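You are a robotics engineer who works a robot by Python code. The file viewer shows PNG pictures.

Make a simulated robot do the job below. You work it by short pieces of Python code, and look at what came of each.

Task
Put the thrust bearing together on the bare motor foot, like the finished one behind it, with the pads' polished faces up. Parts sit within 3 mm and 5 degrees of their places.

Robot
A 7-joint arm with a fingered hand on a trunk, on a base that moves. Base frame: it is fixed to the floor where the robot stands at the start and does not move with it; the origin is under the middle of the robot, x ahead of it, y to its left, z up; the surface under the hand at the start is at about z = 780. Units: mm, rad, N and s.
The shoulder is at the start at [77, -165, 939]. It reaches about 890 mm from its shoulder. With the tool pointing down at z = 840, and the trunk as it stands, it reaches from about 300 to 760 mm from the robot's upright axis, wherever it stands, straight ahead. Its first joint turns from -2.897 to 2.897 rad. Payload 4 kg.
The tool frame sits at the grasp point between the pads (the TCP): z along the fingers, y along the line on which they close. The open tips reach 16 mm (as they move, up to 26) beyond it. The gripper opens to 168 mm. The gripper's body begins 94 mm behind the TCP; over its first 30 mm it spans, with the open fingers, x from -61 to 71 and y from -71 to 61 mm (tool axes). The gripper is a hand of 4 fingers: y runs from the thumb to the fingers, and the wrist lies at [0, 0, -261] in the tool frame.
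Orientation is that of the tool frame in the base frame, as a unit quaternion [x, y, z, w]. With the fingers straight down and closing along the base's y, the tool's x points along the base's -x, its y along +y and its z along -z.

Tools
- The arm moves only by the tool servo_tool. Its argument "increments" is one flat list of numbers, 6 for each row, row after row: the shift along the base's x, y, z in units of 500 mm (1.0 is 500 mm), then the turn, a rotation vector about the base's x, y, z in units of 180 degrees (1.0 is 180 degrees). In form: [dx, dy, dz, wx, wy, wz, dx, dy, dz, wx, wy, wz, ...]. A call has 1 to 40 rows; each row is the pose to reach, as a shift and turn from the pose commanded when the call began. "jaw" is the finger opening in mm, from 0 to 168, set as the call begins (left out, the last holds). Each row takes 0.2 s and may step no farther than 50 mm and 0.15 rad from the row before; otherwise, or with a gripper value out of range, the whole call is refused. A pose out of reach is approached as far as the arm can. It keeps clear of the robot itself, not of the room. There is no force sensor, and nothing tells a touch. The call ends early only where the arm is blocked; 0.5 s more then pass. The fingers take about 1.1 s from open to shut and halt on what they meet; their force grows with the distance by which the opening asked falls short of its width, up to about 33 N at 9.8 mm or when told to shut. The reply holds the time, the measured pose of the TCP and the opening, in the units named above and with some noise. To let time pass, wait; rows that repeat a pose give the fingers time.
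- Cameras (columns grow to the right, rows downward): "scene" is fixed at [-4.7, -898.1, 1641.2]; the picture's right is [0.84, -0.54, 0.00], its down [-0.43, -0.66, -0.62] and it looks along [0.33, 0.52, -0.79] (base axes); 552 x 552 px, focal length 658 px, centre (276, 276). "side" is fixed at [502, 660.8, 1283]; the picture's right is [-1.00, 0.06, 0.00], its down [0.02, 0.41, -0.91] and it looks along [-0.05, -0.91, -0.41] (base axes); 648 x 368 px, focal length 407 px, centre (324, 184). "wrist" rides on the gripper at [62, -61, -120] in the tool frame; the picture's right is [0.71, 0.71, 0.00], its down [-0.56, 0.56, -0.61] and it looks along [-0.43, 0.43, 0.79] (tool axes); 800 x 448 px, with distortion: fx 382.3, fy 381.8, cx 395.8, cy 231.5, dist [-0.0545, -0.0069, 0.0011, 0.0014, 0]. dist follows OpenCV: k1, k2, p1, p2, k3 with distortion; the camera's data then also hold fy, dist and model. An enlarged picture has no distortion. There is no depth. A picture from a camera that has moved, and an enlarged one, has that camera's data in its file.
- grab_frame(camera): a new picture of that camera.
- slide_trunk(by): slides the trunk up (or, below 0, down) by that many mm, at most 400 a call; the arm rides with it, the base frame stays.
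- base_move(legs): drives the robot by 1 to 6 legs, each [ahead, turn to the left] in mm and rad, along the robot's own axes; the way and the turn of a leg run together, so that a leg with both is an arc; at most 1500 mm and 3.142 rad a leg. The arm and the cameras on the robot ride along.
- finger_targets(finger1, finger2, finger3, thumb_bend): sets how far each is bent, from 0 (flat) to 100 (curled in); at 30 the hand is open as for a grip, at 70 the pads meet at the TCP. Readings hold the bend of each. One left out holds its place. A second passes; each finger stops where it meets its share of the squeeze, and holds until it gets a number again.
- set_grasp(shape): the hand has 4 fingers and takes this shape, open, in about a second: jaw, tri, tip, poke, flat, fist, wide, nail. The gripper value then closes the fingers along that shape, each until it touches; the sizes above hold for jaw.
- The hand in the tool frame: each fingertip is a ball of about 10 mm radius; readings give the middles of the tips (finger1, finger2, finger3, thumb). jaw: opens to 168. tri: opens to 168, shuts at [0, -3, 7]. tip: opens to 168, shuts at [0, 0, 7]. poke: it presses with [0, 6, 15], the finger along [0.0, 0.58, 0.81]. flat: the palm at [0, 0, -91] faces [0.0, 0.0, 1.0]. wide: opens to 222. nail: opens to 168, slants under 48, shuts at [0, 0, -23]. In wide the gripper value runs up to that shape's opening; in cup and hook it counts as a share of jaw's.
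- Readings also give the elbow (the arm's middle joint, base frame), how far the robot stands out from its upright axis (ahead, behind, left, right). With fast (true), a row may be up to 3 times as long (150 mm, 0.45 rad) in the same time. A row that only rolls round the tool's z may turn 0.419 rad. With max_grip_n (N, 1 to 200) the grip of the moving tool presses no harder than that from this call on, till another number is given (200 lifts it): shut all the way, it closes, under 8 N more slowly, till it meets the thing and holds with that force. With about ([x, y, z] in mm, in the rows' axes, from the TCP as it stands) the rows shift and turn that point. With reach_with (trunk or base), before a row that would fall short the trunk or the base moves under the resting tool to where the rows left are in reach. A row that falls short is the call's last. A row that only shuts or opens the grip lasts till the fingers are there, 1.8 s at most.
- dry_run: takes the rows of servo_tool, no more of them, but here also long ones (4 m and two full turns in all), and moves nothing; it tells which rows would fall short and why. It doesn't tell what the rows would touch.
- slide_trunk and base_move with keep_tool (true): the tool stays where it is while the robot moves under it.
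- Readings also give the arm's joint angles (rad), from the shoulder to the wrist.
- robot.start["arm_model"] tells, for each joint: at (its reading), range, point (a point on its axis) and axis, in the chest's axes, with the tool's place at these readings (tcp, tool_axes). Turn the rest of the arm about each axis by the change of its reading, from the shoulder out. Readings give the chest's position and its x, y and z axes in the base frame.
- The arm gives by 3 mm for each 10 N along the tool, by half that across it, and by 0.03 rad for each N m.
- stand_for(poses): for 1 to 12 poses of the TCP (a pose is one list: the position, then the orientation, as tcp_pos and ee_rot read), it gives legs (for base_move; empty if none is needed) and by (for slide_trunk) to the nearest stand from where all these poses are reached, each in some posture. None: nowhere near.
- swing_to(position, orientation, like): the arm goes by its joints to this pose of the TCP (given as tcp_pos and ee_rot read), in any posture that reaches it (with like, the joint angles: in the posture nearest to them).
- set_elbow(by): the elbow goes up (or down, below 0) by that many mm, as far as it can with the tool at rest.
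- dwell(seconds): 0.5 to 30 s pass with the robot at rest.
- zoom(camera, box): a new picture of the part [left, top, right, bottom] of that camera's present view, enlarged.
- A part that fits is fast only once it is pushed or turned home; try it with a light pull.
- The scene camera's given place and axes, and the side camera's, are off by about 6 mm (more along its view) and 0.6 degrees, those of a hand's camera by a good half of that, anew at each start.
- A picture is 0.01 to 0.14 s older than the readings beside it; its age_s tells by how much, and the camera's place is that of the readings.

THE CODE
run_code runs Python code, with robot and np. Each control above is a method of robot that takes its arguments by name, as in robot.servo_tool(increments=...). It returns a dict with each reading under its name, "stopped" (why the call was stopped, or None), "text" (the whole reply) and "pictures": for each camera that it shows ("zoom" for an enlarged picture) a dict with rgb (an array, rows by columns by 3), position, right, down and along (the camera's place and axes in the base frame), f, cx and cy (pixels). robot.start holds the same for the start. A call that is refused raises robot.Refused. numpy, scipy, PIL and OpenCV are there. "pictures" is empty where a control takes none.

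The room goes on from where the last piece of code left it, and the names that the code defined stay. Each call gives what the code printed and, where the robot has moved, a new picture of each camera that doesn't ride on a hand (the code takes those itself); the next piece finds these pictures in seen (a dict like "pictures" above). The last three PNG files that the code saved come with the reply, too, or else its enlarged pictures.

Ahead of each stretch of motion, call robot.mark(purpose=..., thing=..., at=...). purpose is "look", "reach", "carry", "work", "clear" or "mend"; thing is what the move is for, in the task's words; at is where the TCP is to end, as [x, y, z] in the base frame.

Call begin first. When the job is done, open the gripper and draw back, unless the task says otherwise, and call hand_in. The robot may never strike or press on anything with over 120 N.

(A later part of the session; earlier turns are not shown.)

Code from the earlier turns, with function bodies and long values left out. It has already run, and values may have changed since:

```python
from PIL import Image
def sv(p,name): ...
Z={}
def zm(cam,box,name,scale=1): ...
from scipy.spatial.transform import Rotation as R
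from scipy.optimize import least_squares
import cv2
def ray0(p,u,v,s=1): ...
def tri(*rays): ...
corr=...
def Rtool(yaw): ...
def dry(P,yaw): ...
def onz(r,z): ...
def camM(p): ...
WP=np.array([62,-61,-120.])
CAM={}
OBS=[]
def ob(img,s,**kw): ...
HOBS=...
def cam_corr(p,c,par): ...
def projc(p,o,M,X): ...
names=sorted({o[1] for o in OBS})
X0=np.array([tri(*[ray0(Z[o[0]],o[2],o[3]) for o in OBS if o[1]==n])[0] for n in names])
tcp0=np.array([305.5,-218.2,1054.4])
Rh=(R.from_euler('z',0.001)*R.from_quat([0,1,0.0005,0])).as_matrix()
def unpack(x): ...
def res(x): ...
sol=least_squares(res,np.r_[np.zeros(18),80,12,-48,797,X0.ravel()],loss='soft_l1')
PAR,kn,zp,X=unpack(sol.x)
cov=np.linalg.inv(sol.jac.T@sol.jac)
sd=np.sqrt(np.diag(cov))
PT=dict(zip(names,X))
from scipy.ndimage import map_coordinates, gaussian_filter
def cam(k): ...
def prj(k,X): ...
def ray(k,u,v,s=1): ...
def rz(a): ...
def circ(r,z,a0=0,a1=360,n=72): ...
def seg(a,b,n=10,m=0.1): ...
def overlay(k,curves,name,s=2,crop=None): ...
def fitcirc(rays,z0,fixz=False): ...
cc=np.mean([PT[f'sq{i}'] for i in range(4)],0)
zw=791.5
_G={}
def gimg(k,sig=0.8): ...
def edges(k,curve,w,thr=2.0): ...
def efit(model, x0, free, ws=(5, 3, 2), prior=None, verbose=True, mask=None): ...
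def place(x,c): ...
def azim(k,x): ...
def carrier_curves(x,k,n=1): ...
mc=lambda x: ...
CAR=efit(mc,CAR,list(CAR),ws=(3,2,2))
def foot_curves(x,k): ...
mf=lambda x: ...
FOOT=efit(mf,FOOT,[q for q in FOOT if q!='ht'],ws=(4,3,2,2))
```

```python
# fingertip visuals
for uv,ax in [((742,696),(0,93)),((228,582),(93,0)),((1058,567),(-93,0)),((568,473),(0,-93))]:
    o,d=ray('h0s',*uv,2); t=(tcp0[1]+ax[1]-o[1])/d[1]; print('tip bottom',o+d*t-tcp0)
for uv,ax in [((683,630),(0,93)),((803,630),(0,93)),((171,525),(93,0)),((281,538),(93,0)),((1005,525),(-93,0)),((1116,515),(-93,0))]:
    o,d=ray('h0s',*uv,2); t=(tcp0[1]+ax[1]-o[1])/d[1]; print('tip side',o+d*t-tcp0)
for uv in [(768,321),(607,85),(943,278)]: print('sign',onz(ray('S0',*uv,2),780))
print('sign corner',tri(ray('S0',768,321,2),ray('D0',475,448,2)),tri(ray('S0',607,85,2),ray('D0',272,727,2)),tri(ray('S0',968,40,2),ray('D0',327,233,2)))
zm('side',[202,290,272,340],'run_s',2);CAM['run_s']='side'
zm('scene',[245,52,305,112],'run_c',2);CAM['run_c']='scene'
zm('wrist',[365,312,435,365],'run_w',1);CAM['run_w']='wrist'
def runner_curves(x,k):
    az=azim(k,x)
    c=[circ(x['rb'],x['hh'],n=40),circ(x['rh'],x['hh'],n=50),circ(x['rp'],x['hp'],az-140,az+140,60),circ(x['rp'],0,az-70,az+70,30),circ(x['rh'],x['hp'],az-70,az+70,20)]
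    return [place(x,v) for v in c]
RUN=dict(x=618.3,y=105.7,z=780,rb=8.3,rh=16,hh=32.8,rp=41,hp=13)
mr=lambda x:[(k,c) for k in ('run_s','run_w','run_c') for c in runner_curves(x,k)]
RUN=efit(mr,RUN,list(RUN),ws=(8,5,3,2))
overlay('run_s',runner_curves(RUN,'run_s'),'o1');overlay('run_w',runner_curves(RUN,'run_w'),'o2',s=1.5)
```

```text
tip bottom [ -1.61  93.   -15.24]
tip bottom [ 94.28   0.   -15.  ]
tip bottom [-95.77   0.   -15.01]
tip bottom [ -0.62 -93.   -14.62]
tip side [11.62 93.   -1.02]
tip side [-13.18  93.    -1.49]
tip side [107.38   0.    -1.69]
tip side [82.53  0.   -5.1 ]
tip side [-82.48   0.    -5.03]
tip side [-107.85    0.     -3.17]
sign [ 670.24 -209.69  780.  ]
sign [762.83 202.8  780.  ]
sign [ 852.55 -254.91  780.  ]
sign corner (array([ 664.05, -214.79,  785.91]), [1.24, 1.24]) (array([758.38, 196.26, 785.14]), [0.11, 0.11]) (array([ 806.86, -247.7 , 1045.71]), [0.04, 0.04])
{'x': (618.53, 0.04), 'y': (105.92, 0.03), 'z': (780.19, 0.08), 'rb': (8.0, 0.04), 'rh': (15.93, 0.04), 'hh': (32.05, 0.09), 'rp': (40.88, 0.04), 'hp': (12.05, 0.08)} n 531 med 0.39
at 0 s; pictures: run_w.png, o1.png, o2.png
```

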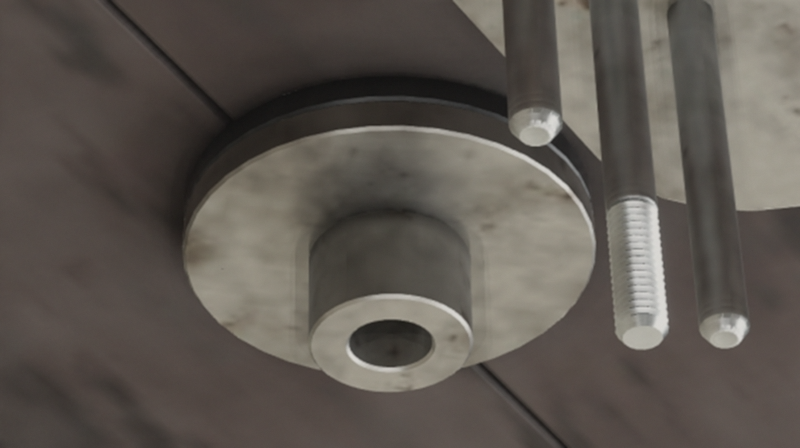

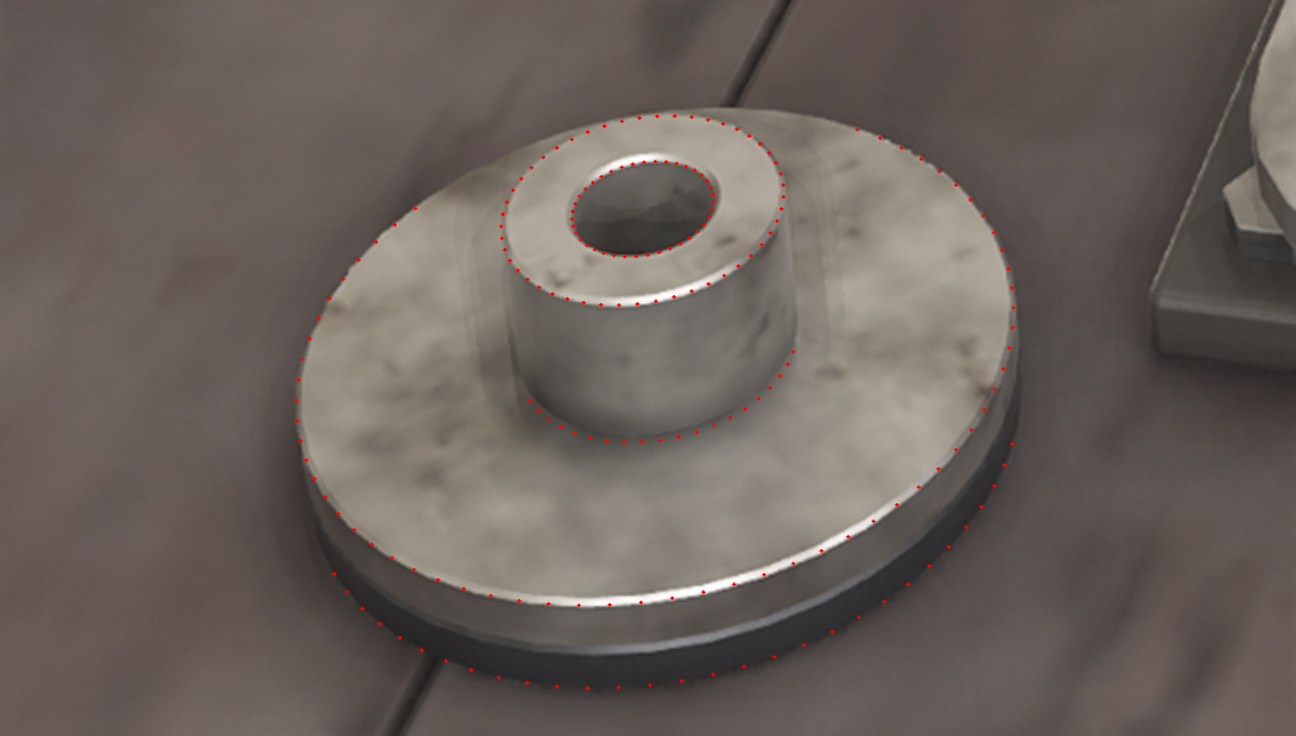

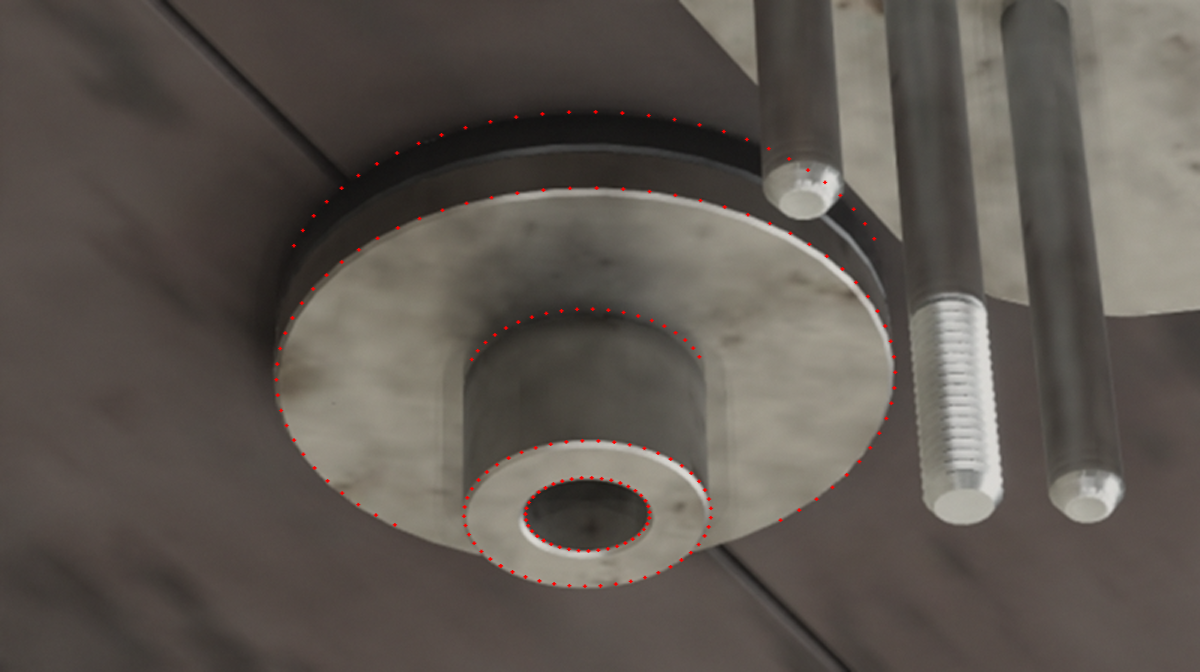

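```python
LOG=[]
def show(r):
    LOG.append(r)
    print({k:r[k] for k in ('stopped','time_s','tcp_pos','ee_rot','finger_gap','shape','bend','fingertips','joint angles','robot x, y, heading','chest position') if k in r})
robot.mark(purpose='reach',thing='pad carrier of the thrust bearing',at=[228,-440,1054])
r=robot.base_move(legs=[[0,-1.71],[160,0],[0,1.48]]); show(r); print(r['text'])
```

```text
{'stopped': None, 'time_s': 9.2, 'tcp_pos': [226.8, -437.5, 1056.5], 'ee_rot': [0.114, 0.993, 0.0, -0.001], 'finger_gap': 168.1, 'shape': 'jaw', 'bend': [30.0, 30.0, 30.0, 30.0], 'fingertips': [[93.0, 0.0, 6.5], [0.2, 93.0, 7.4], [-93.3, 0.1, 6.8], [-0.6, -93.1, 7.2]], 'joint angles': [1.48, -1.166, -0.316, 1.887, -0.281, 1.571, -1.602], 'robot x, y, heading': [-24.6, -152.4, -0.23], 'chest position': [-22.7, -156.0, 1020.6]}
time_s: 9.2
tcp_pos: [226.8, -437.5, 1056.5]
ee_rot: [0.114, 0.993, 0.0, -0.001]
finger_gap: 168.1
shape: jaw
bend: [30.0, 30.0, 30.0, 30.0]
fingertips: [[93.0, 0.0, 6.5], [0.2, 93.0, 7.4], [-93.3, 0.1, 6.8], [-0.6, -93.1, 7.2]]
joint angles: [1.48, -1.166, -0.316, 1.887, -0.281, 1.571, -1.602]
elbow: [-30.5, -309.2, 1280.8]
trunk travel left (down, up): [-503.0, 87.0]
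robot x, y, heading: [-24.6, -152.4, -0.23]
stands out: [411.0, 262.0, 267.0, 323.0]
chest position: [-22.7, -156.0, 1020.6]
chest axes: [[0.9744, -0.2246, 0.0002], [0.2246, 0.9744, 0.0001], [-0.0002, 0.0, 1.0]]
at 9 s; pictures: scene, side
```

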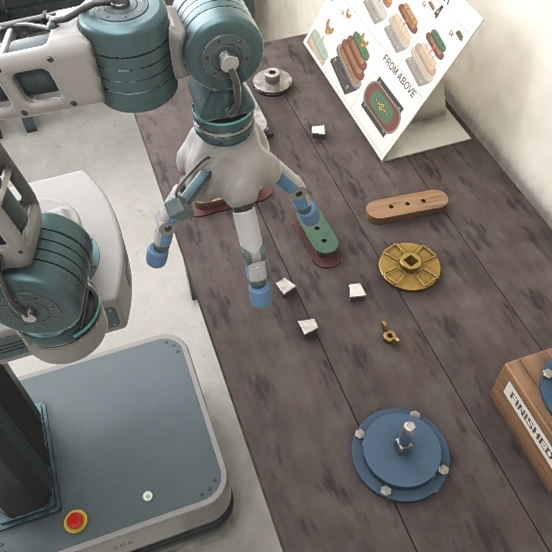

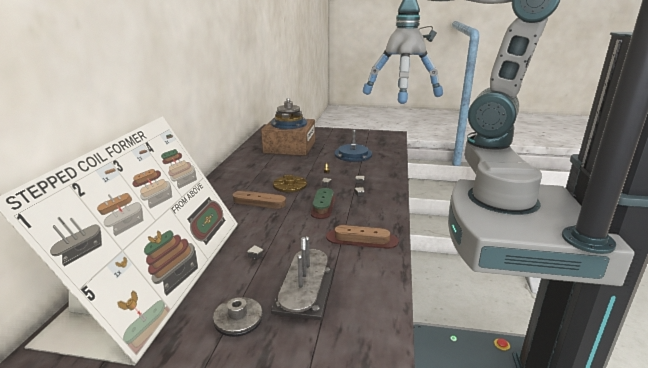

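```python
def zz(c,box,name,s=1):
    zm(c,box,name,s); CAM[name]=c
r=robot.grab_frame(camera='wrist'); Image.fromarray(r['pictures']['wrist']['rgb']).save('w1.png')
print(r['pictures']['wrist']['position'],camM(r['pictures']['wrist']))
zz('scene',[140,140,330,320],'h1',2)
zz('side',[345,45,460,110],'h1s',2)
cur_p=np.array(LOG[-1]['tcp_pos'])
for P,yaw in (([321,-687,812],-58),([321,-687,930],-58),([314,-719,900],-103),([618,106,812],-45),([618,106,940],-45),([605,-82,800],-32),([342,-368,800],-83)):
    print(P,yaw,dry(P,yaw+13.1).split('\n')[0])
```

```text
[ 151.5 -482.8 1176.6] [[-0.53  0.67  0.52]
 [ 0.85  0.42  0.33]
 [ 0.    0.62 -0.79]]
[321, -687, 812] -58 every row is in reach
[321, -687, 930] -58 every row is in reach
[314, -719, 900] -103 every row is in reach
[618, 106, 812] -45 every row is in reach
[618, 106, 940] -45 every row is in reach
[605, -82, 800] -32 every row is in reach
[342, -368, 800] -83 every row is in reach
at 9 s; pictures: scene, side, w1.png, h1.png, h1s.png
```

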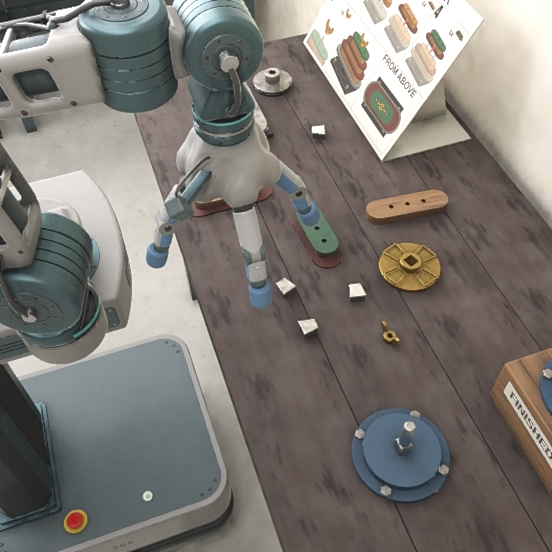

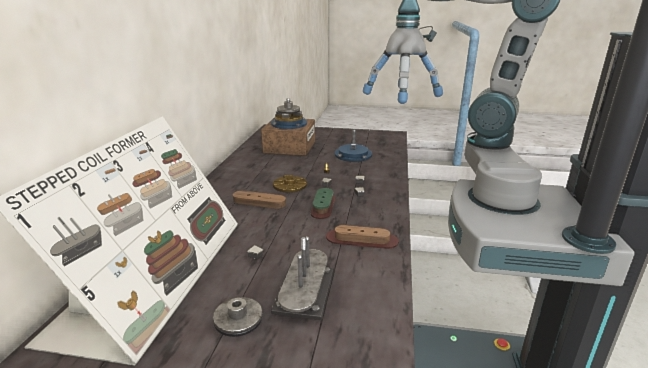

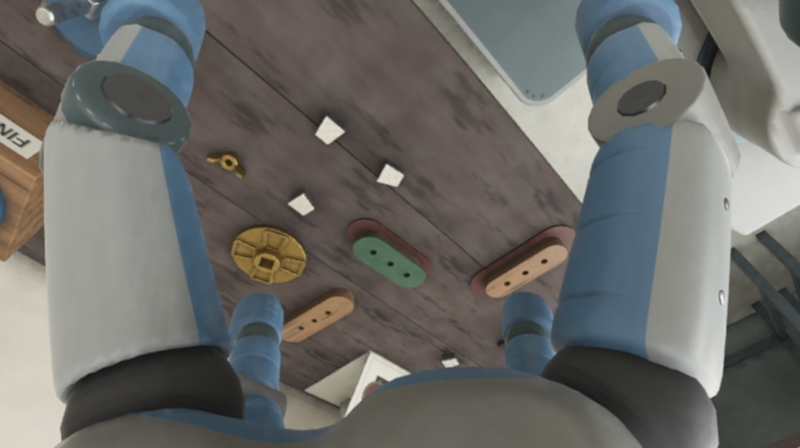

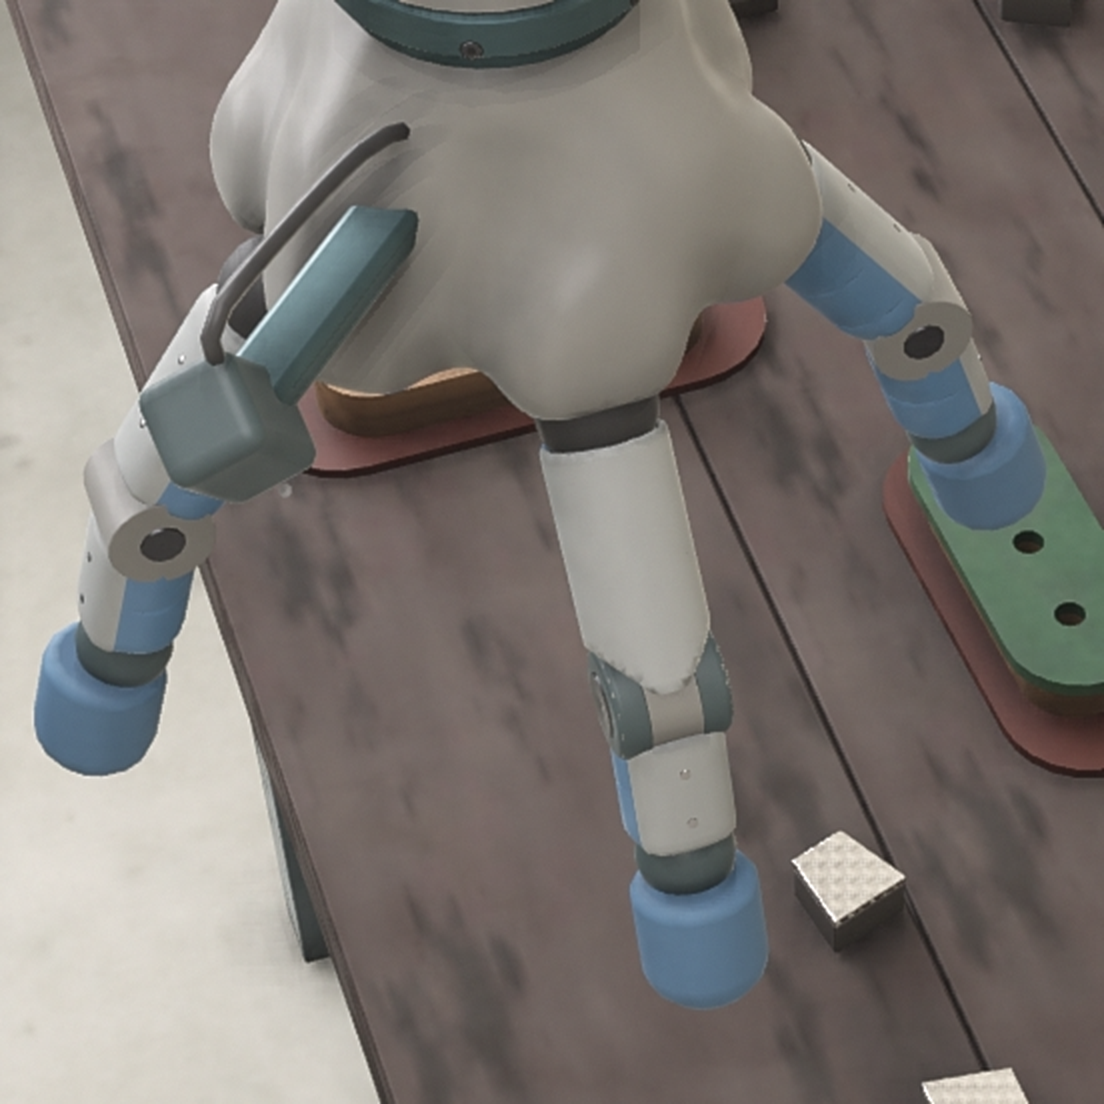

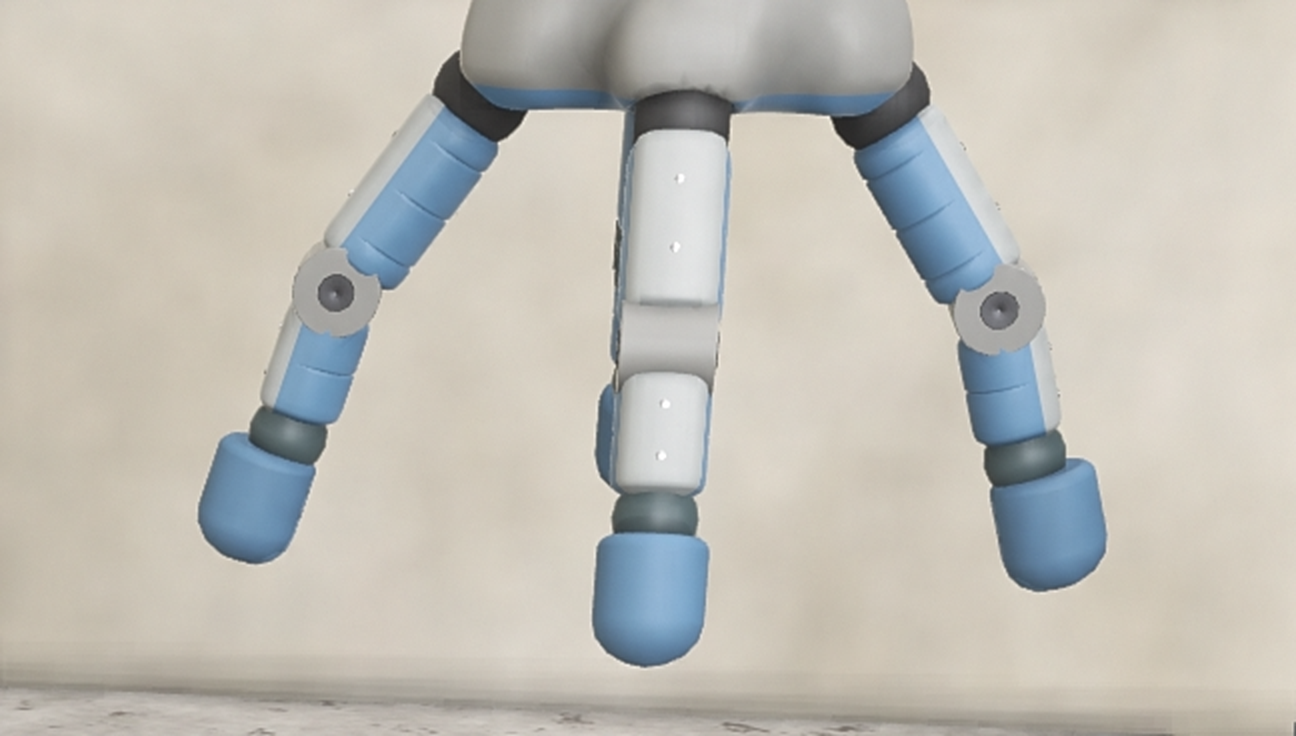

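```python
zz('wrist',[275,108,425,222],'w1a',1.5)
zz('wrist',[215,218,325,290],'w1b',1.5)
zz('wrist',[345,225,565,305],'w1c',1.5)
zz('wrist',[20,0,130,62],'w1d',1)
ST={k:(0 if k.startswith('w0') or k=='run_w' else 1) for k in Z if CAM[k]=='wrist'}
DP={0:np.zeros(6),1:np.zeros(6)}   # per-stance pose noise (mrad, mm) in base axes
def cam(k):
    o,M=cam_corr(Z[k],CAM[k],PAR)
    if CAM[k]=='wrist' and ST.get(k) in DP:
        d=DP[ST[k]]; return o+d[3:],R.from_rotvec(d[:3]/1000).as_matrix()@M
    return o,M
def pad_local(x=None):
    L,wi,wo=(24,8.5,12.5) if x is None else (x.get('L',24),x.get('wi',8.5),x.get('wo',12.5))
    return np.array([[-L/2,wi,16],[-L/2,-wi,16],[L/2,-wo,16],[L/2,wo,16]])   # +x = wide (outer) end
def pad_curves(x,k=None,n=10):
    P=pad_local(x); return [place(x,seg(P[i],P[(i+1)%4],n)) for i in range(4)]
PADS={}
for k,sh in (('A',(0,1)),('B',(0,1)),('C',(0,1)),('D',(0,3))):
    P=np.array([PT[f'{k}{i}'] for i in range(4)]); c=P.mean(0); d=c-P[list(sh)].mean(0)
    PADS[k]=dict(x=c[0],y=c[1],z=c[2]-16,a=np.degrees(np.arctan2(d[1],d[0])))
print(PADS)
overlay('w1a',sum([pad_curves(PADS[k]) for k in 'ABC'],[]),'o1',1.5)
overlay('w1b',carrier_curves(CAR,'w1b'),'o2',1.5)
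overlay('w1d',foot_curves(FOOT,'w1d')+[PT['shaft']+circ(5.5,0,n=20)],'o3',1.5)
```

```text
{'A': {'x': np.float64(342.04343013279953), 'y': np.float64(-367.99534814585246), 'z': np.float64(779.928840598224), 'a': np.float64(-84.51680681125134)}, 'B': {'x': np.float64(330.45627386241557), 'y': np.float64(-452.62758847544774), 'z': np.float64(779.9020769078559), 'a': np.float64(168.11114814351075)}, 'C': {'x': np.float64(432.31032066929987), 'y': np.float64(-437.90867267428837), 'z': np.float64(779.9452686352745), 'a': np.float64(-114.33757298370283)}, 'D': {'x': np.float64(605.3226046120143), 'y': np.float64(-82.40062229643378), 'z': np.float64(779.9181118844073), 'a': np.float64(-31.94537230853331)}}
at 9 s; pictures: o1.png, o2.png, o3.png
```

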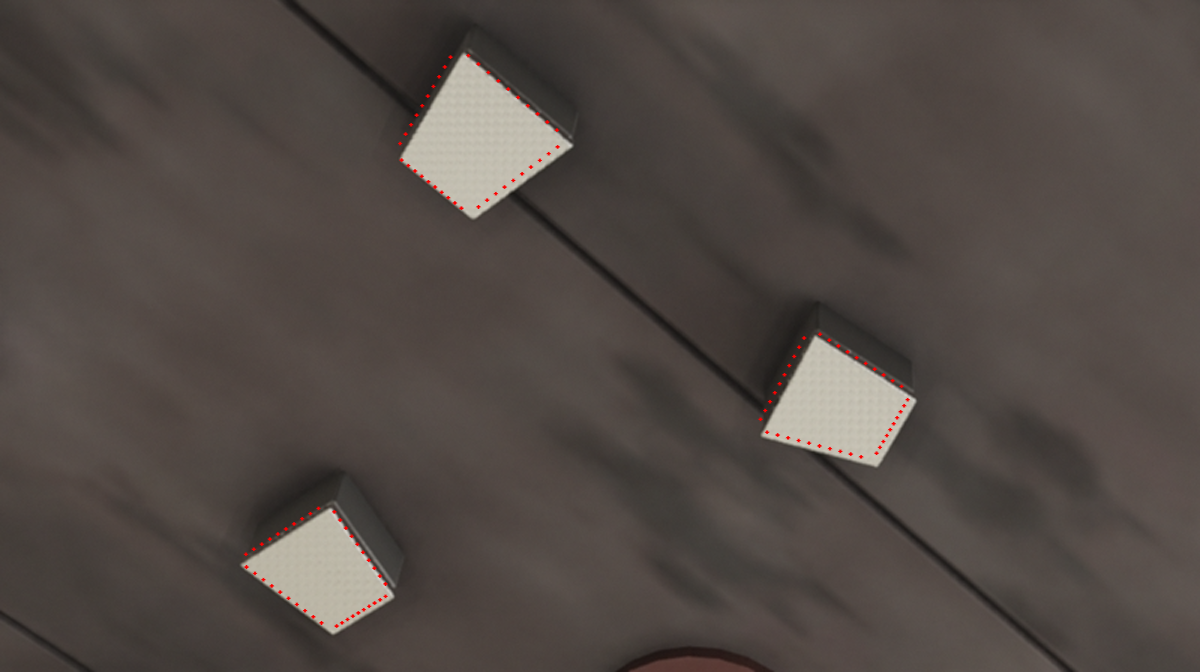

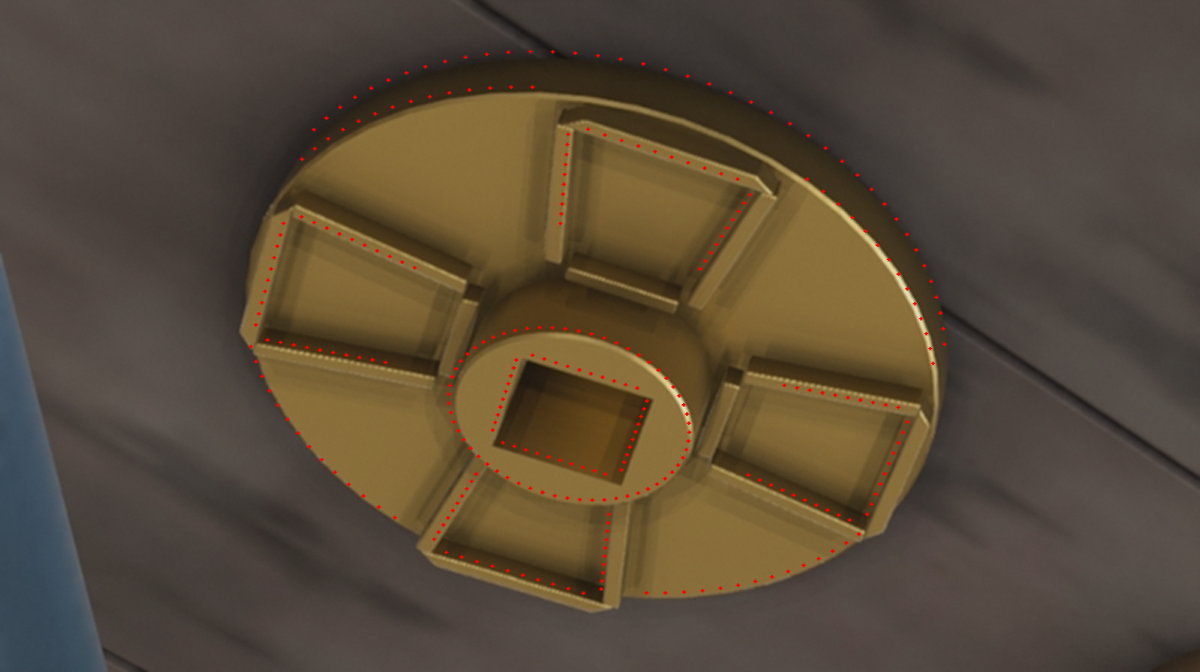

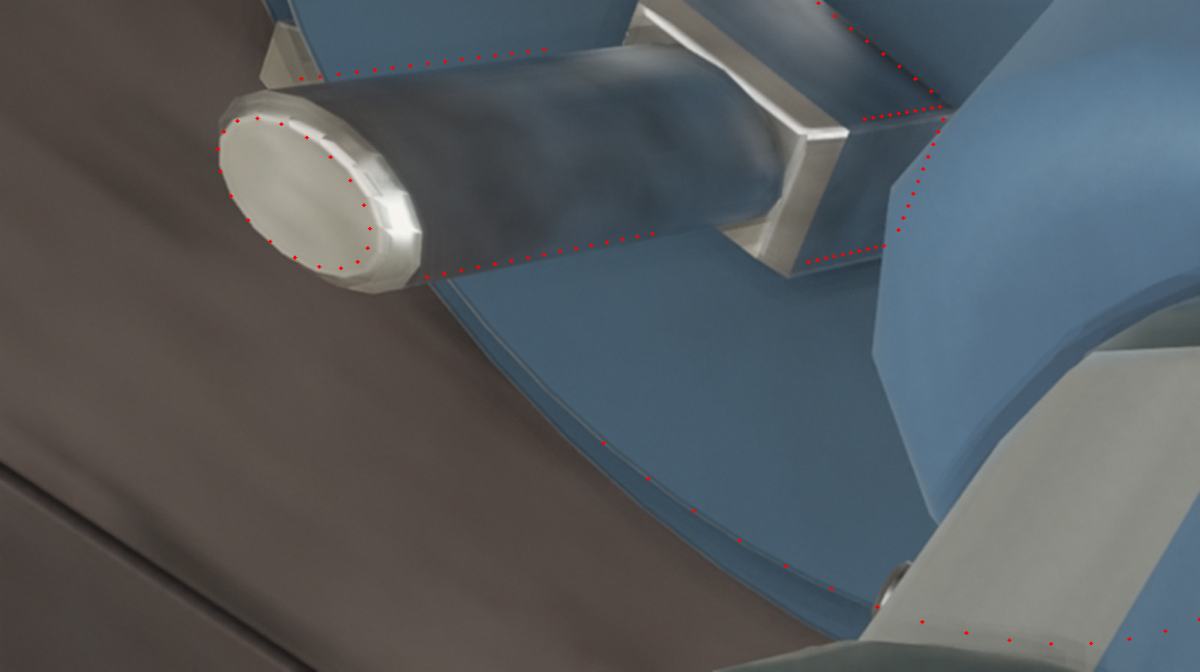

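```python
def yaw_of(q):
    M=R.from_quat(q).as_matrix(); return np.degrees(np.arctan2(-M[0,1],M[1,1]))
CMD={'p':np.array([226.8,-437.3,1056.5]),'R':Rtool(-13.1)}
def plan(wps,step=42,astep=0.13,blend=25,ease=True,endstep=None):
    # wps: list of (pos, Rotation); corners are rounded; returns list of (pos,Rot)
    P=[CMD['p']]+[np.array(w[0],float) for w in wps]; Rs=[CMD['R']]+[w[1] for w in wps]
    pts=[];rvs=[];acc=np.zeros(3);RV=[acc]
    for i in range(1,len(P)):
        RV.append(RV[-1]+(Rs[i]*Rs[i-1].inv()).as_rotvec())
    Q=np.c_[np.array(P),np.array(RV)*step/astep]
    dense=[Q[0]]
    for i in range(1,len(Q)):
        if i<len(Q)-1:
            la=np.linalg.norm(Q[i]-Q[i-1]); lb=np.linalg.norm(Q[i+1]-Q[i]); b=min(blend,la/2,lb/2)
            A=Q[i]+(Q[i-1]-Q[i])*b/la; B=Q[i]+(Q[i+1]-Q[i])*b/lb
            for t in np.linspace(0,1,12): dense.append((1-t)**2*A+2*t*(1-t)*Q[i]+t*t*B)
        else: dense.append(Q[i])
    dense=np.array(dense); dd=np.diff(dense,axis=0)
    ds=np.maximum(np.linalg.norm(dd[:,:3],axis=1),np.linalg.norm(dd[:,3:],axis=1)); s=np.r_[0,np.cumsum(ds+1e-9)]; L=s[-1]
    for n in range(1,200):
        w=np.ones(n)
        if ease:
            for j,f in enumerate((0.35,0.7)):
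                if j<n: w[j]=min(w[j],f); w[n-1-j]=min(w[n-1-j],f)
        if w.sum()*step>=L: break
    ss=np.cumsum(w)/w.sum()*L
    out=np.array([np.interp(ss,s,dense[:,j]) for j in range(6)]).T
    return [(o[:3],o[3:]*astep/step) for o in out]
def rows_of(pl):
    rows=[]
    for p,rv in pl: rows+=list((p-CMD['p'])/500)+list(rv/np.pi)
    return [float(v) for v in rows]
def go(wps,jaw=None,step=42,astep=0.13,blend=25,ease=True,dryrun=False,**kw):
    pl=plan(wps,step,astep,blend,ease)
    if dryrun: print(len(pl),robot.dry_run(increments=rows_of(pl))['text']); return
    if jaw is not None: kw['jaw']=jaw
    r=robot.servo_tool(increments=rows_of(pl),**kw)
    CMD['p']=pl[-1][0].copy(); CMD['R']=R.from_rotvec(pl[-1][1])*CMD['R']
    show(r); print('rows',len(pl),'cmd',CMD['p'],'err',np.array(r['tcp_pos'])-CMD['p'],'rot err deg',np.degrees((R.from_quat(r['ee_rot'])*CMD['R'].inv()).as_rotvec()))
    if r['stopped'] or 'short' in r['text']: print(r['text'])
    return r
def grip(jaw,**kw):
    r=robot.servo_tool(increments=[0.0]*6,jaw=jaw,**kw); show(r); return r
def tool_from_cam(k):
    p=Z[k]; M=camM(p)@WM.T; return np.array(p['position'])-M@WP,M
a_=np.radians(37.95); WM=np.array([[1,1,0],[-np.cos(a_),np.cos(a_),-np.sin(a_)*2**.5],[-np.sin(a_),np.sin(a_),np.cos(a_)*2**.5]]).T/2**.5
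WP=np.array([61.5,-61.5,-120])
for k in ('w0a','w1a'):
    p,M=tool_from_cam(k); print(p,R.from_matrix(M).as_quat()*1000)
robot.mark(purpose='reach',thing='pad carrier',at=[539.7,-442.1,850])
r=go([([539.7,-442.1,880],Rtool(-38.3)),([539.7,-442.1,850],Rtool(-38.3))],jaw=46)
```

```text
[ 305.04 -218.41 1054.32] [  -0.98 1000.     -0.11    0.25]
[ 225.25 -436.48 1056.68] [112.67 993.63   0.66   0.08]
{'stopped': None, 'time_s': 12.6, 'tcp_pos': [540.1, -441.9, 848.3], 'ee_rot': [0.325, 0.946, -0.001, -0.003], 'finger_gap': 45.2, 'shape': 'jaw', 'bend': [59.0, 59.0, 59.0, 59.0], 'fingertips': [[32.0, 0.3, 6.8], [0.0, 32.1, 6.5], [-33.2, 0.5, 7.3], [0.0, -31.9, 7.4]], 'joint angles': [0.771, -0.693, 0.567, 1.531, 0.007, 1.049, -1.222], 'robot x, y, heading': [-24.6, -152.4, -0.231], 'chest position': [-23.0, -155.4, 1020.8]}
rows 12 cmd [ 539.7 -442.1  850. ] err [ 0.4  0.2 -1.7] rot err deg [0.   0.36 0.38]
at 13 s; pictures: scene, side
```

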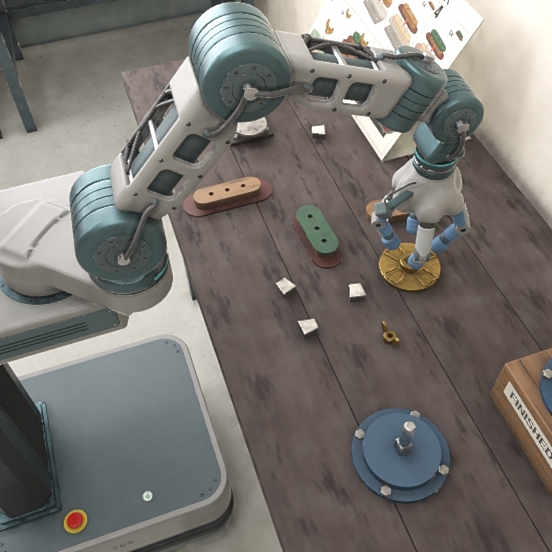

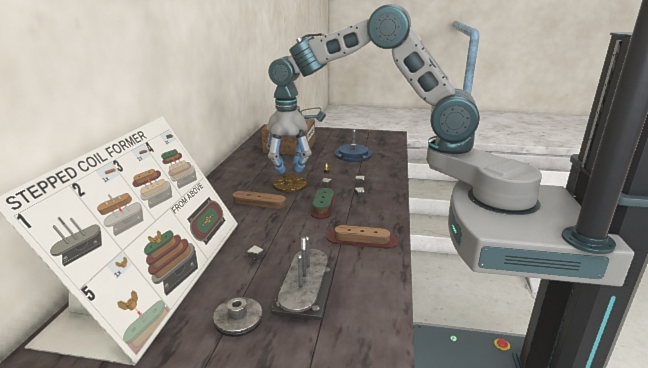

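```python
def wz(box,name,st,s=1):
    zz('wrist',box,name,s); ST[name]=st
wz([0,0,800,448],'w2',2,1.5)
wz([250,50,550,218],'w2a',2,1.5)
zz('side',[245,135,335,195],'h2s',2)
p,M=tool_from_cam('w2'); print(p,np.degrees((R.from_matrix(M)*CMD['R'].inv()).as_rotvec()))
overlay('w2a',carrier_curves(CAR,'w2a'),'o2',1.5)
```

```text
[ 539.71 -440.58  848.6 ] [-0.19  0.38  0.44]
at 13 s; pictures: w2a.png, h2s.png, o2.png
```

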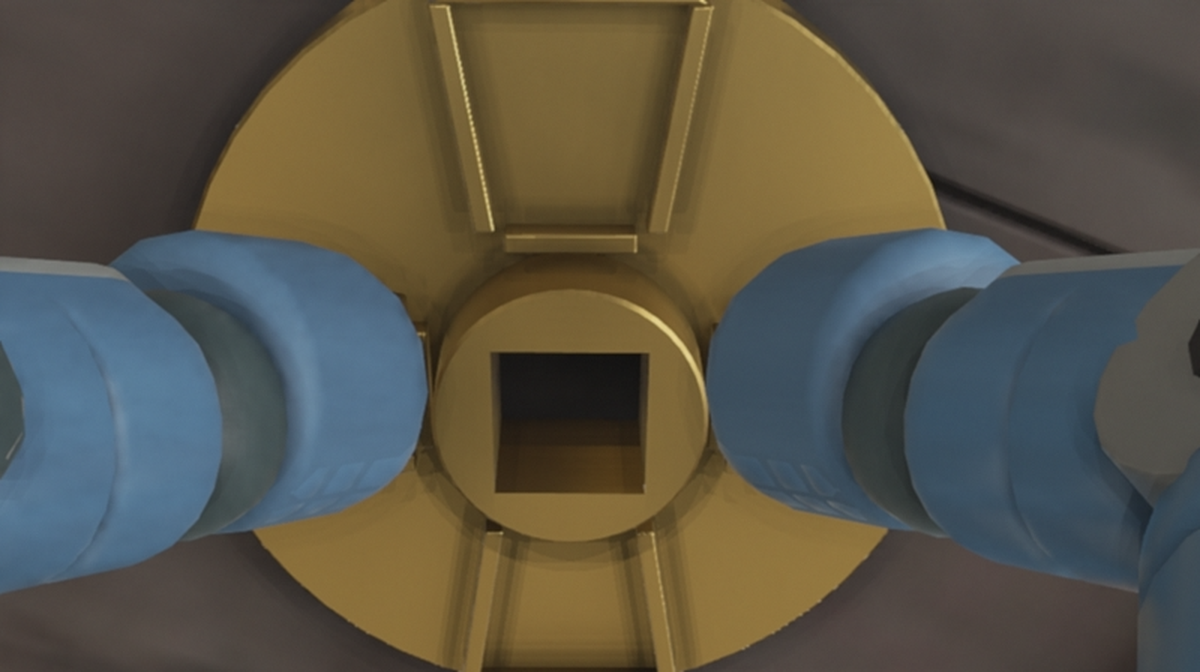

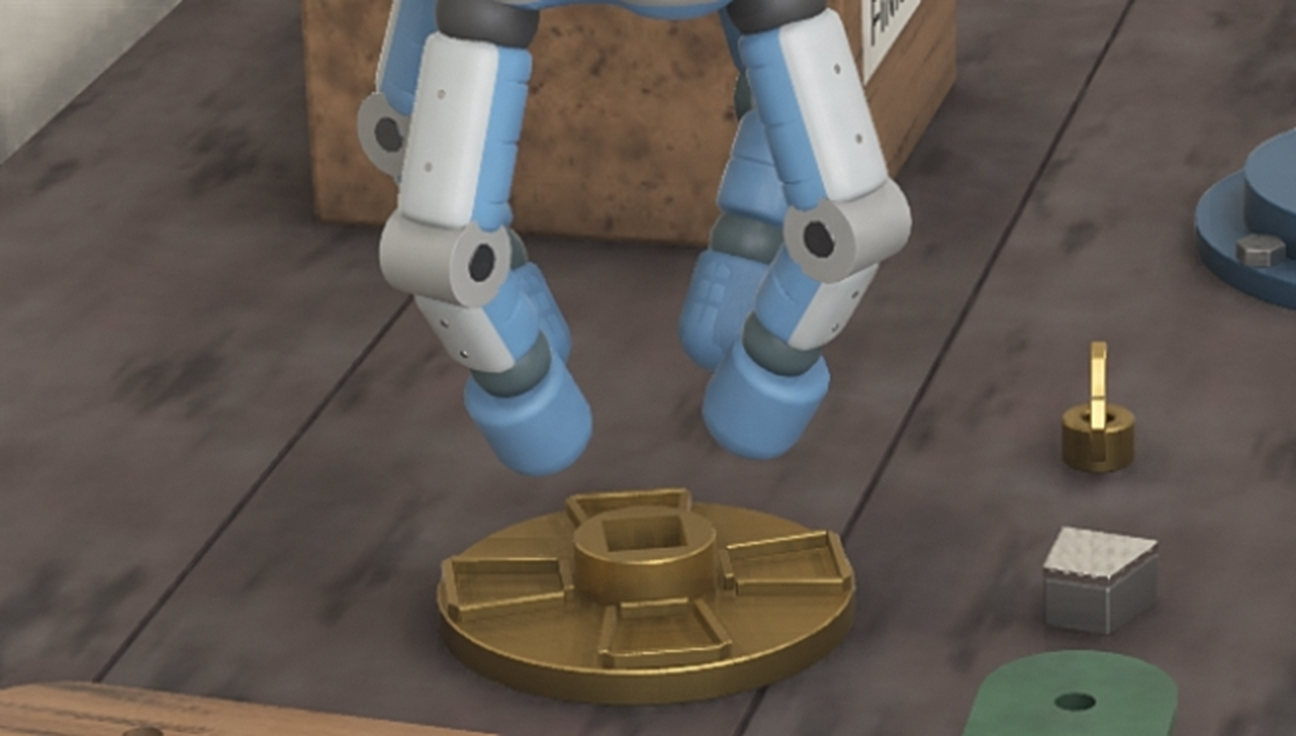

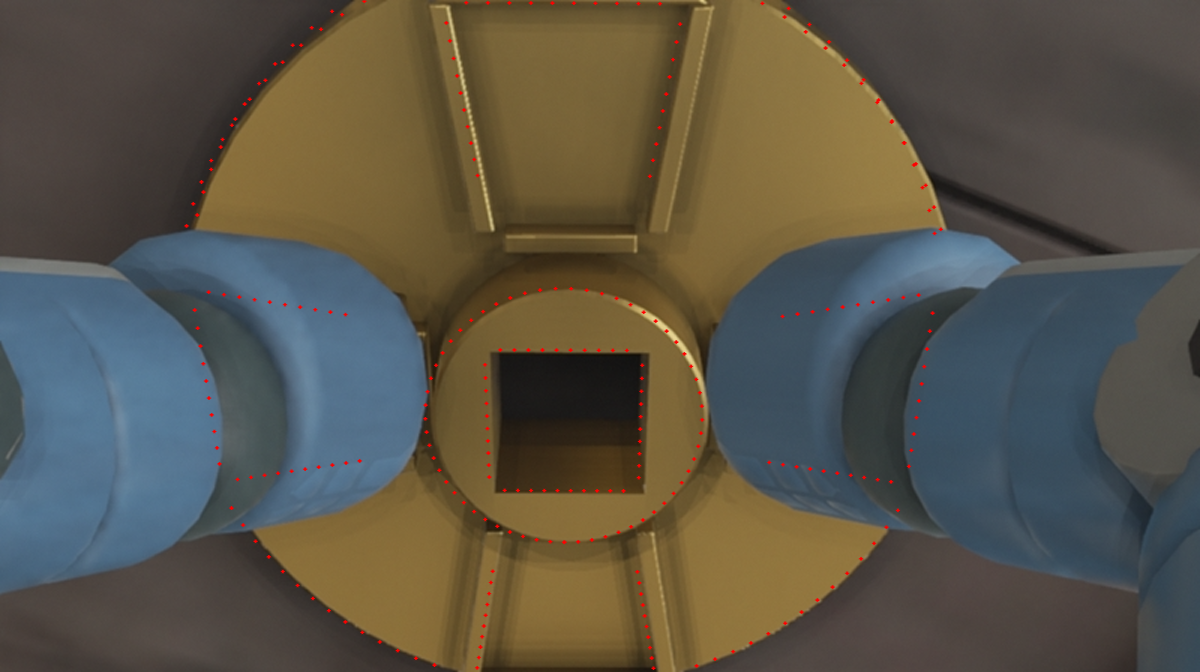

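View /workdir/runs/start0/w2.png

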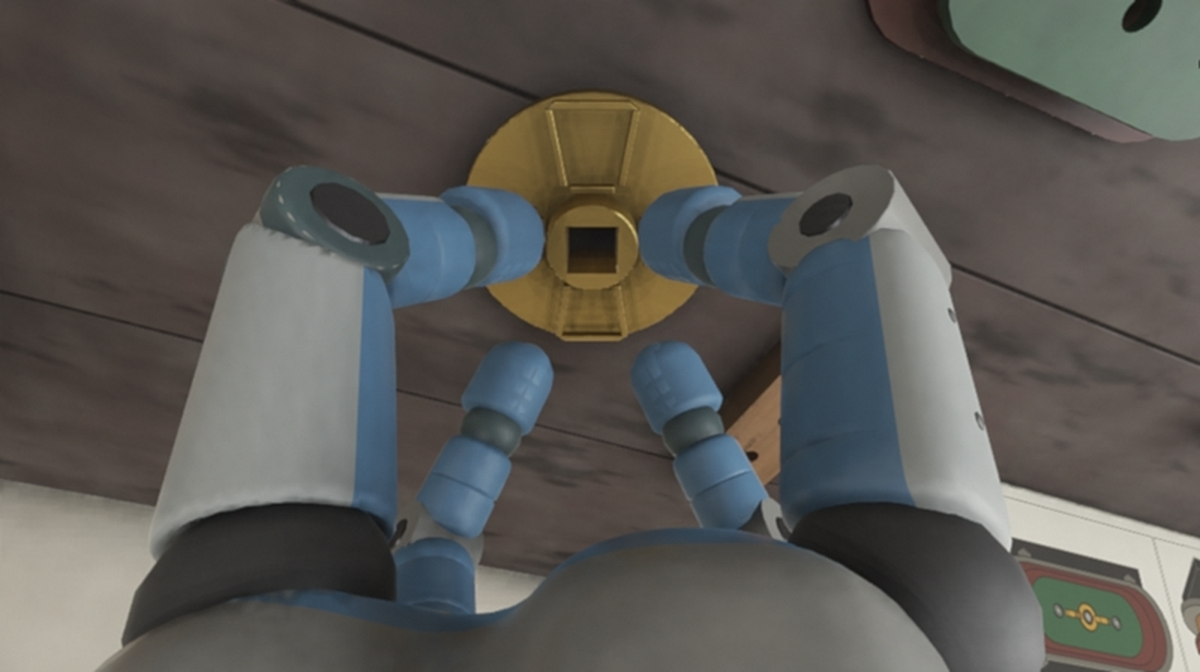

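```python
def notblue(k,e,c=None,rad=4):
    im=Z[k]['rgb'].astype(int); b=((im[...,2]-im[...,0])>14).astype(np.uint8)
    b=cv2.dilate(b,np.ones((2*rad+1,2*rad+1),np.uint8)); H,W=b.shape
    return b[np.clip(e[:,1].round().astype(int),0,H-1),np.clip(e[:,0].round().astype(int),0,W-1)]==0
# global edge BA
G={}
def addobj(n,d):
    for q,v in d.items(): G[n+'.'+q]=float(v)
def obj(g,n): return {k[len(n)+1:]:v for k,v in g.items() if k.startswith(n+'.')}
addobj('car',CAR); addobj('foot',FOOT); addobj('run',RUN)
for k in 'ABCD': addobj(k,PADS[k])
for c in PAR:
    for i in range(6): G[f'{c}{i}']=PAR[c][i]
for s in range(3):
    for i in range(6): G[f'st{s}_{i}']=0.
for h in ['h0','h1','h2','g0','g1','g2','k0','k1','k2']:
    addobj('H'+h,dict(x=PT[h][0],y=PT[h][1],z=PT[h][2]))
G['hole_r']=3.8
addobj('pad',dict(L=24,wi=8.5,wo=12.5)); addobj('kn',dict(r=kn[0],w=kn[1],z=kn[2]))
VIEWS=[('car','car'),('car','car_s'),('car','w1b'),('car','w2a'),('foot','foot'),('foot','foot_s'),('shaft','w1d'),('run','run_s'),('run','run_w'),('run','run_c')]
VIEWS+=[(k,i) for k in 'ABC' for i in ('pads','pads_s','w1a')]+[('D',i) for i in ('run2','run','w0a')]
VIEWS+=[('H'+h,i) for h in ['h0','h1','h2','g0','g1','g2'] for i in ('wood','wood_s','w0b','w1c')]+[('H'+h,i) for h in ['k0','k1','k2'] for i in ('wood','wood_s')]
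def setg(g):
    for c in PAR: PAR[c]=np.array([g[f'{c}{i}'] for i in range(6)])
    for s in range(50):
        if f'st{s}_0' in g: DP[s]=np.array([g[f'st{s}_{i}'] for i in range(6)])
def vcurves(g,n,k):
    if n=='car': return carrier_curves(obj(g,n),k)
    if n=='foot': return foot_curves(obj(g,n),k)
    if n=='shaft': return foot_curves(obj(g,'foot'),k)[4:6]
    if n=='run': return runner_curves(obj(g,n),k)
    if n in 'ABCD': return pad_curves({**obj(g,n),**obj(g,'pad')})
    if n[0]=='H': return [place(obj(g,n),circ(g['hole_r'],0,n=16))]
KN=[('h0',0,0,-1,(195,597)),('h0',0,180,+1,(890,327)),('h0s',0,180,-1,(322,291)),('h0s',0,0,+1,(1017,283)),('h0s',0,90,+1,(689,353)),
    ('h1',1,0,-1,(163,544)),('h1',1,180,+1,(923,341)),('h1s',1,180,-1,(336,293)),('h1s',1,0,+1,(999,310))]
STK={0:'w0a',1:'w1a',2:'w2a'}
READ={0:(np.array([305.6,-217.6,1054.6]),[0,1,0.001,0]),1:(np.array(LOG[0]['tcp_pos']),LOG[0]['ee_rot']),2:(np.array(LOG[1]['tcp_pos']),LOG[1]['ee_rot'])}
def tool_true(s):
    p=Z[STK[s]]; d=DP[s]; M=R.from_rotvec(d[:3]/1000).as_matrix()@camM(p)@WM.T
    return np.array(p['position'])+d[3:]-M@WP,M
def gfit(ws=(6,3,2),fixed=('foot.ht',)):
    free=[k for k in G if k not in fixed]
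    for w in ws:
        setg(G); E=[]
        for n,k in VIEWS:
            for c in vcurves(G,n,k):
                e,nn,ok=edges(k,c,w)
                if CAM[k]=='wrist' and n in('car','run','A','B','C','D'): ok&=notblue(k,e)
                E.append((e,nn,ok))
        def f(v):
            g=dict(G); g.update(zip(free,v)); setg(g); r=[]; j=0
            for n,k in VIEWS:
                cs=vcurves(g,n,k); m=len(cs)
                uv=prj(k,np.vstack(cs)); e,nn,ok=[np.concatenate([q[i] for q in E[j:j+m]]) for i in range(3)]; j+=m
                d=((uv-e)*nn).sum(1)[ok]; sc=max(0.7,w/4)
                r.append(np.sign(d)*sc*np.sqrt(np.log1p((d/sc)**2))/1.2)
            for k,s,a,sg,uv in KN:
                p,M=tool_true(s); q=rz(a)@[g['kn.r'],sg*g['kn.w'],g['kn.z']]
                r.append((prj(k,p+M@q)[0]-(np.array(uv)+.5)/2+.5)/1.0)
            for c,kk in (('scene',1),('side',1),('wrist',.55)):
                r+= [PAR[c][:3]/(7*kk),PAR[c][3:]/(np.array([4,4,7])*kk)]
            for s in STK:
                r.append(DP[s]/np.array([2,2,2,.8,.8,.8]))
                p,M=tool_true(s); r.append((p-READ[s][0])/0.8); r.append((R.from_matrix(M)*R.from_quat(READ[s][1]).inv()).as_rotvec()/0.002)
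            zs=np.array([g[n+'.z'] for n in 'ABCD']); r.append((zs-zs.mean())/0.15)
            r.append(np.array([g['foot.z']-g['run.z'],g['foot.z']-zs.mean()])/0.4)
            return np.concatenate(r)
        s=least_squares(f,[G[k] for k in free],max_nfev=6,x_scale='jac'); G.update(zip(free,map(float,s.x)))
    setg(G); sd=dict(zip(free,np.sqrt(np.diag(np.linalg.pinv(s.jac.T@s.jac)))))
    print('med',np.median(np.abs(s.fun)),PAR,DP); return sd
import time; t=time.time(); sd=gfit(); print(time.time()-t)
for n in ['car','foot','run','A','B','C','D','pad','kn']: print(n,{k:round(v,2) for k,v in obj(G,n).items()},'sd',[round(float(sd.get(n+'.'+q,0)),2) for q in 'xyz'])
print([round(float(sd[f'wrist{i}']),2) for i in range(6)])
for s in STK: print(tool_true(s)[0],READ[s][0])
```

```text
med 0.19780165454964163 {'scene': array([ -1.84, -10.98,   6.19,   1.55,   3.87,  -0.73]), 'side': array([-0.06,  2.83,  1.89, -0.75, -0.78,  3.62]), 'wrist': array([-3.61,  4.74,  2.72,  1.01,  1.96,  2.13])} {0: array([ 1.16,  0.45, -1.73,  0.52,  0.42,  0.42]), 1: array([-0.22,  0.29, -0.72,  0.41, -0.45, -0.48]), 2: array([ 1.66, -0.49, -0.45,  0.25, -0.7 , -0.03])}
104.26230430603027
car {'x': 539.41, 'y': -441.13, 'z': 779.8, 'a': 6.67, 'rh': 16.96, 'hh': 21.4, 's': 18.85, 'rp': 50.0, 'hp': 8.28, 'hw': 12.51, 'ro': 45.65, 'wo': 13.25, 'sl': 0.17} sd [0.57, 0.63, 2.26]
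foot {'x': 320.62, 'y': -685.8, 'z': 779.36, 'a': -13.72, 'r1': 51.86, 'h1': 22.34, 'r0': 65.8, 'h0': 8.06, 'rs': 7.41, 'ht': 93.0, 's': 17.67} sd [0.62, 0.71, 2.26]
run {'x': 618.64, 'y': 107.05, 'z': 779.58, 'rb': 8.01, 'rh': 15.97, 'hh': 32.03, 'rp': 40.96, 'hp': 12.01} sd [0.92, 1.14, 2.26]
A {'x': 341.83, 'y': -366.72, 'z': 779.32, 'a': -84.43} sd [0.43, 0.54, 2.25]
B {'x': 330.0, 'y': -451.55, 'z': 779.33, 'a': 167.76} sd [0.44, 0.54, 2.25]
C {'x': 431.91, 'y': -437.05, 'z': 779.34, 'a': -114.2} sd [0.48, 0.56, 2.25]
D {'x': 605.28, 'y': -81.49, 'z': 779.33, 'a': -32.58} sd [0.76, 0.91, 2.25]
pad {'L': 24.09, 'wi': 8.53, 'wo': 12.55} sd [0.0, 0.0, 0.0]
kn {'r': 76.29, 'w': 10.45, 'z': -51.2} sd [0.0, 0.0, 2.21]
[1.04, 1.26, 1.31, 0.4, 1.37, 1.76]
[ 305.61 -217.96 1054.78] [ 305.6 -217.6 1054.6]
[ 225.66 -437.   1056.17] [ 226.8 -437.5 1056.5]
[ 540.03 -441.12  848.63] [ 540.1 -441.9  848.3]
at 13 s; pictures: none, as the robot has not moved
```

```python
def ballc(k,c,r,n=36):
    o=cam(k)[0]; d=(c-o)/np.linalg.norm(c-o); e1=np.cross(d,[0,0,1]); e1/=np.linalg.norm(e1); e2=np.cross(d,e1)
    a=np.linspace(0,2*np.pi,n)[:,None]; return c+r*(np.cos(a)*e1+np.sin(a)*e2)
p,M=tool_true(2)
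tips=[p+M@np.array(t) for t in ([32,0,7],[0,32,7],[-32,0,7],[0,-32,7])]
zz('side',[268,157,313,182],'h2t',2)
overlay('h2t',[ballc('h2t',t,9.5) for t in tips],'o1',2)
wz([300,110,500,290],'w2t',2)
overlay('w2t',[ballc('w2t',t,9.5) for t in tips],'o2',2)
```

```text
at 13 s; pictures: o1.png, w2t.png, o2.png
```

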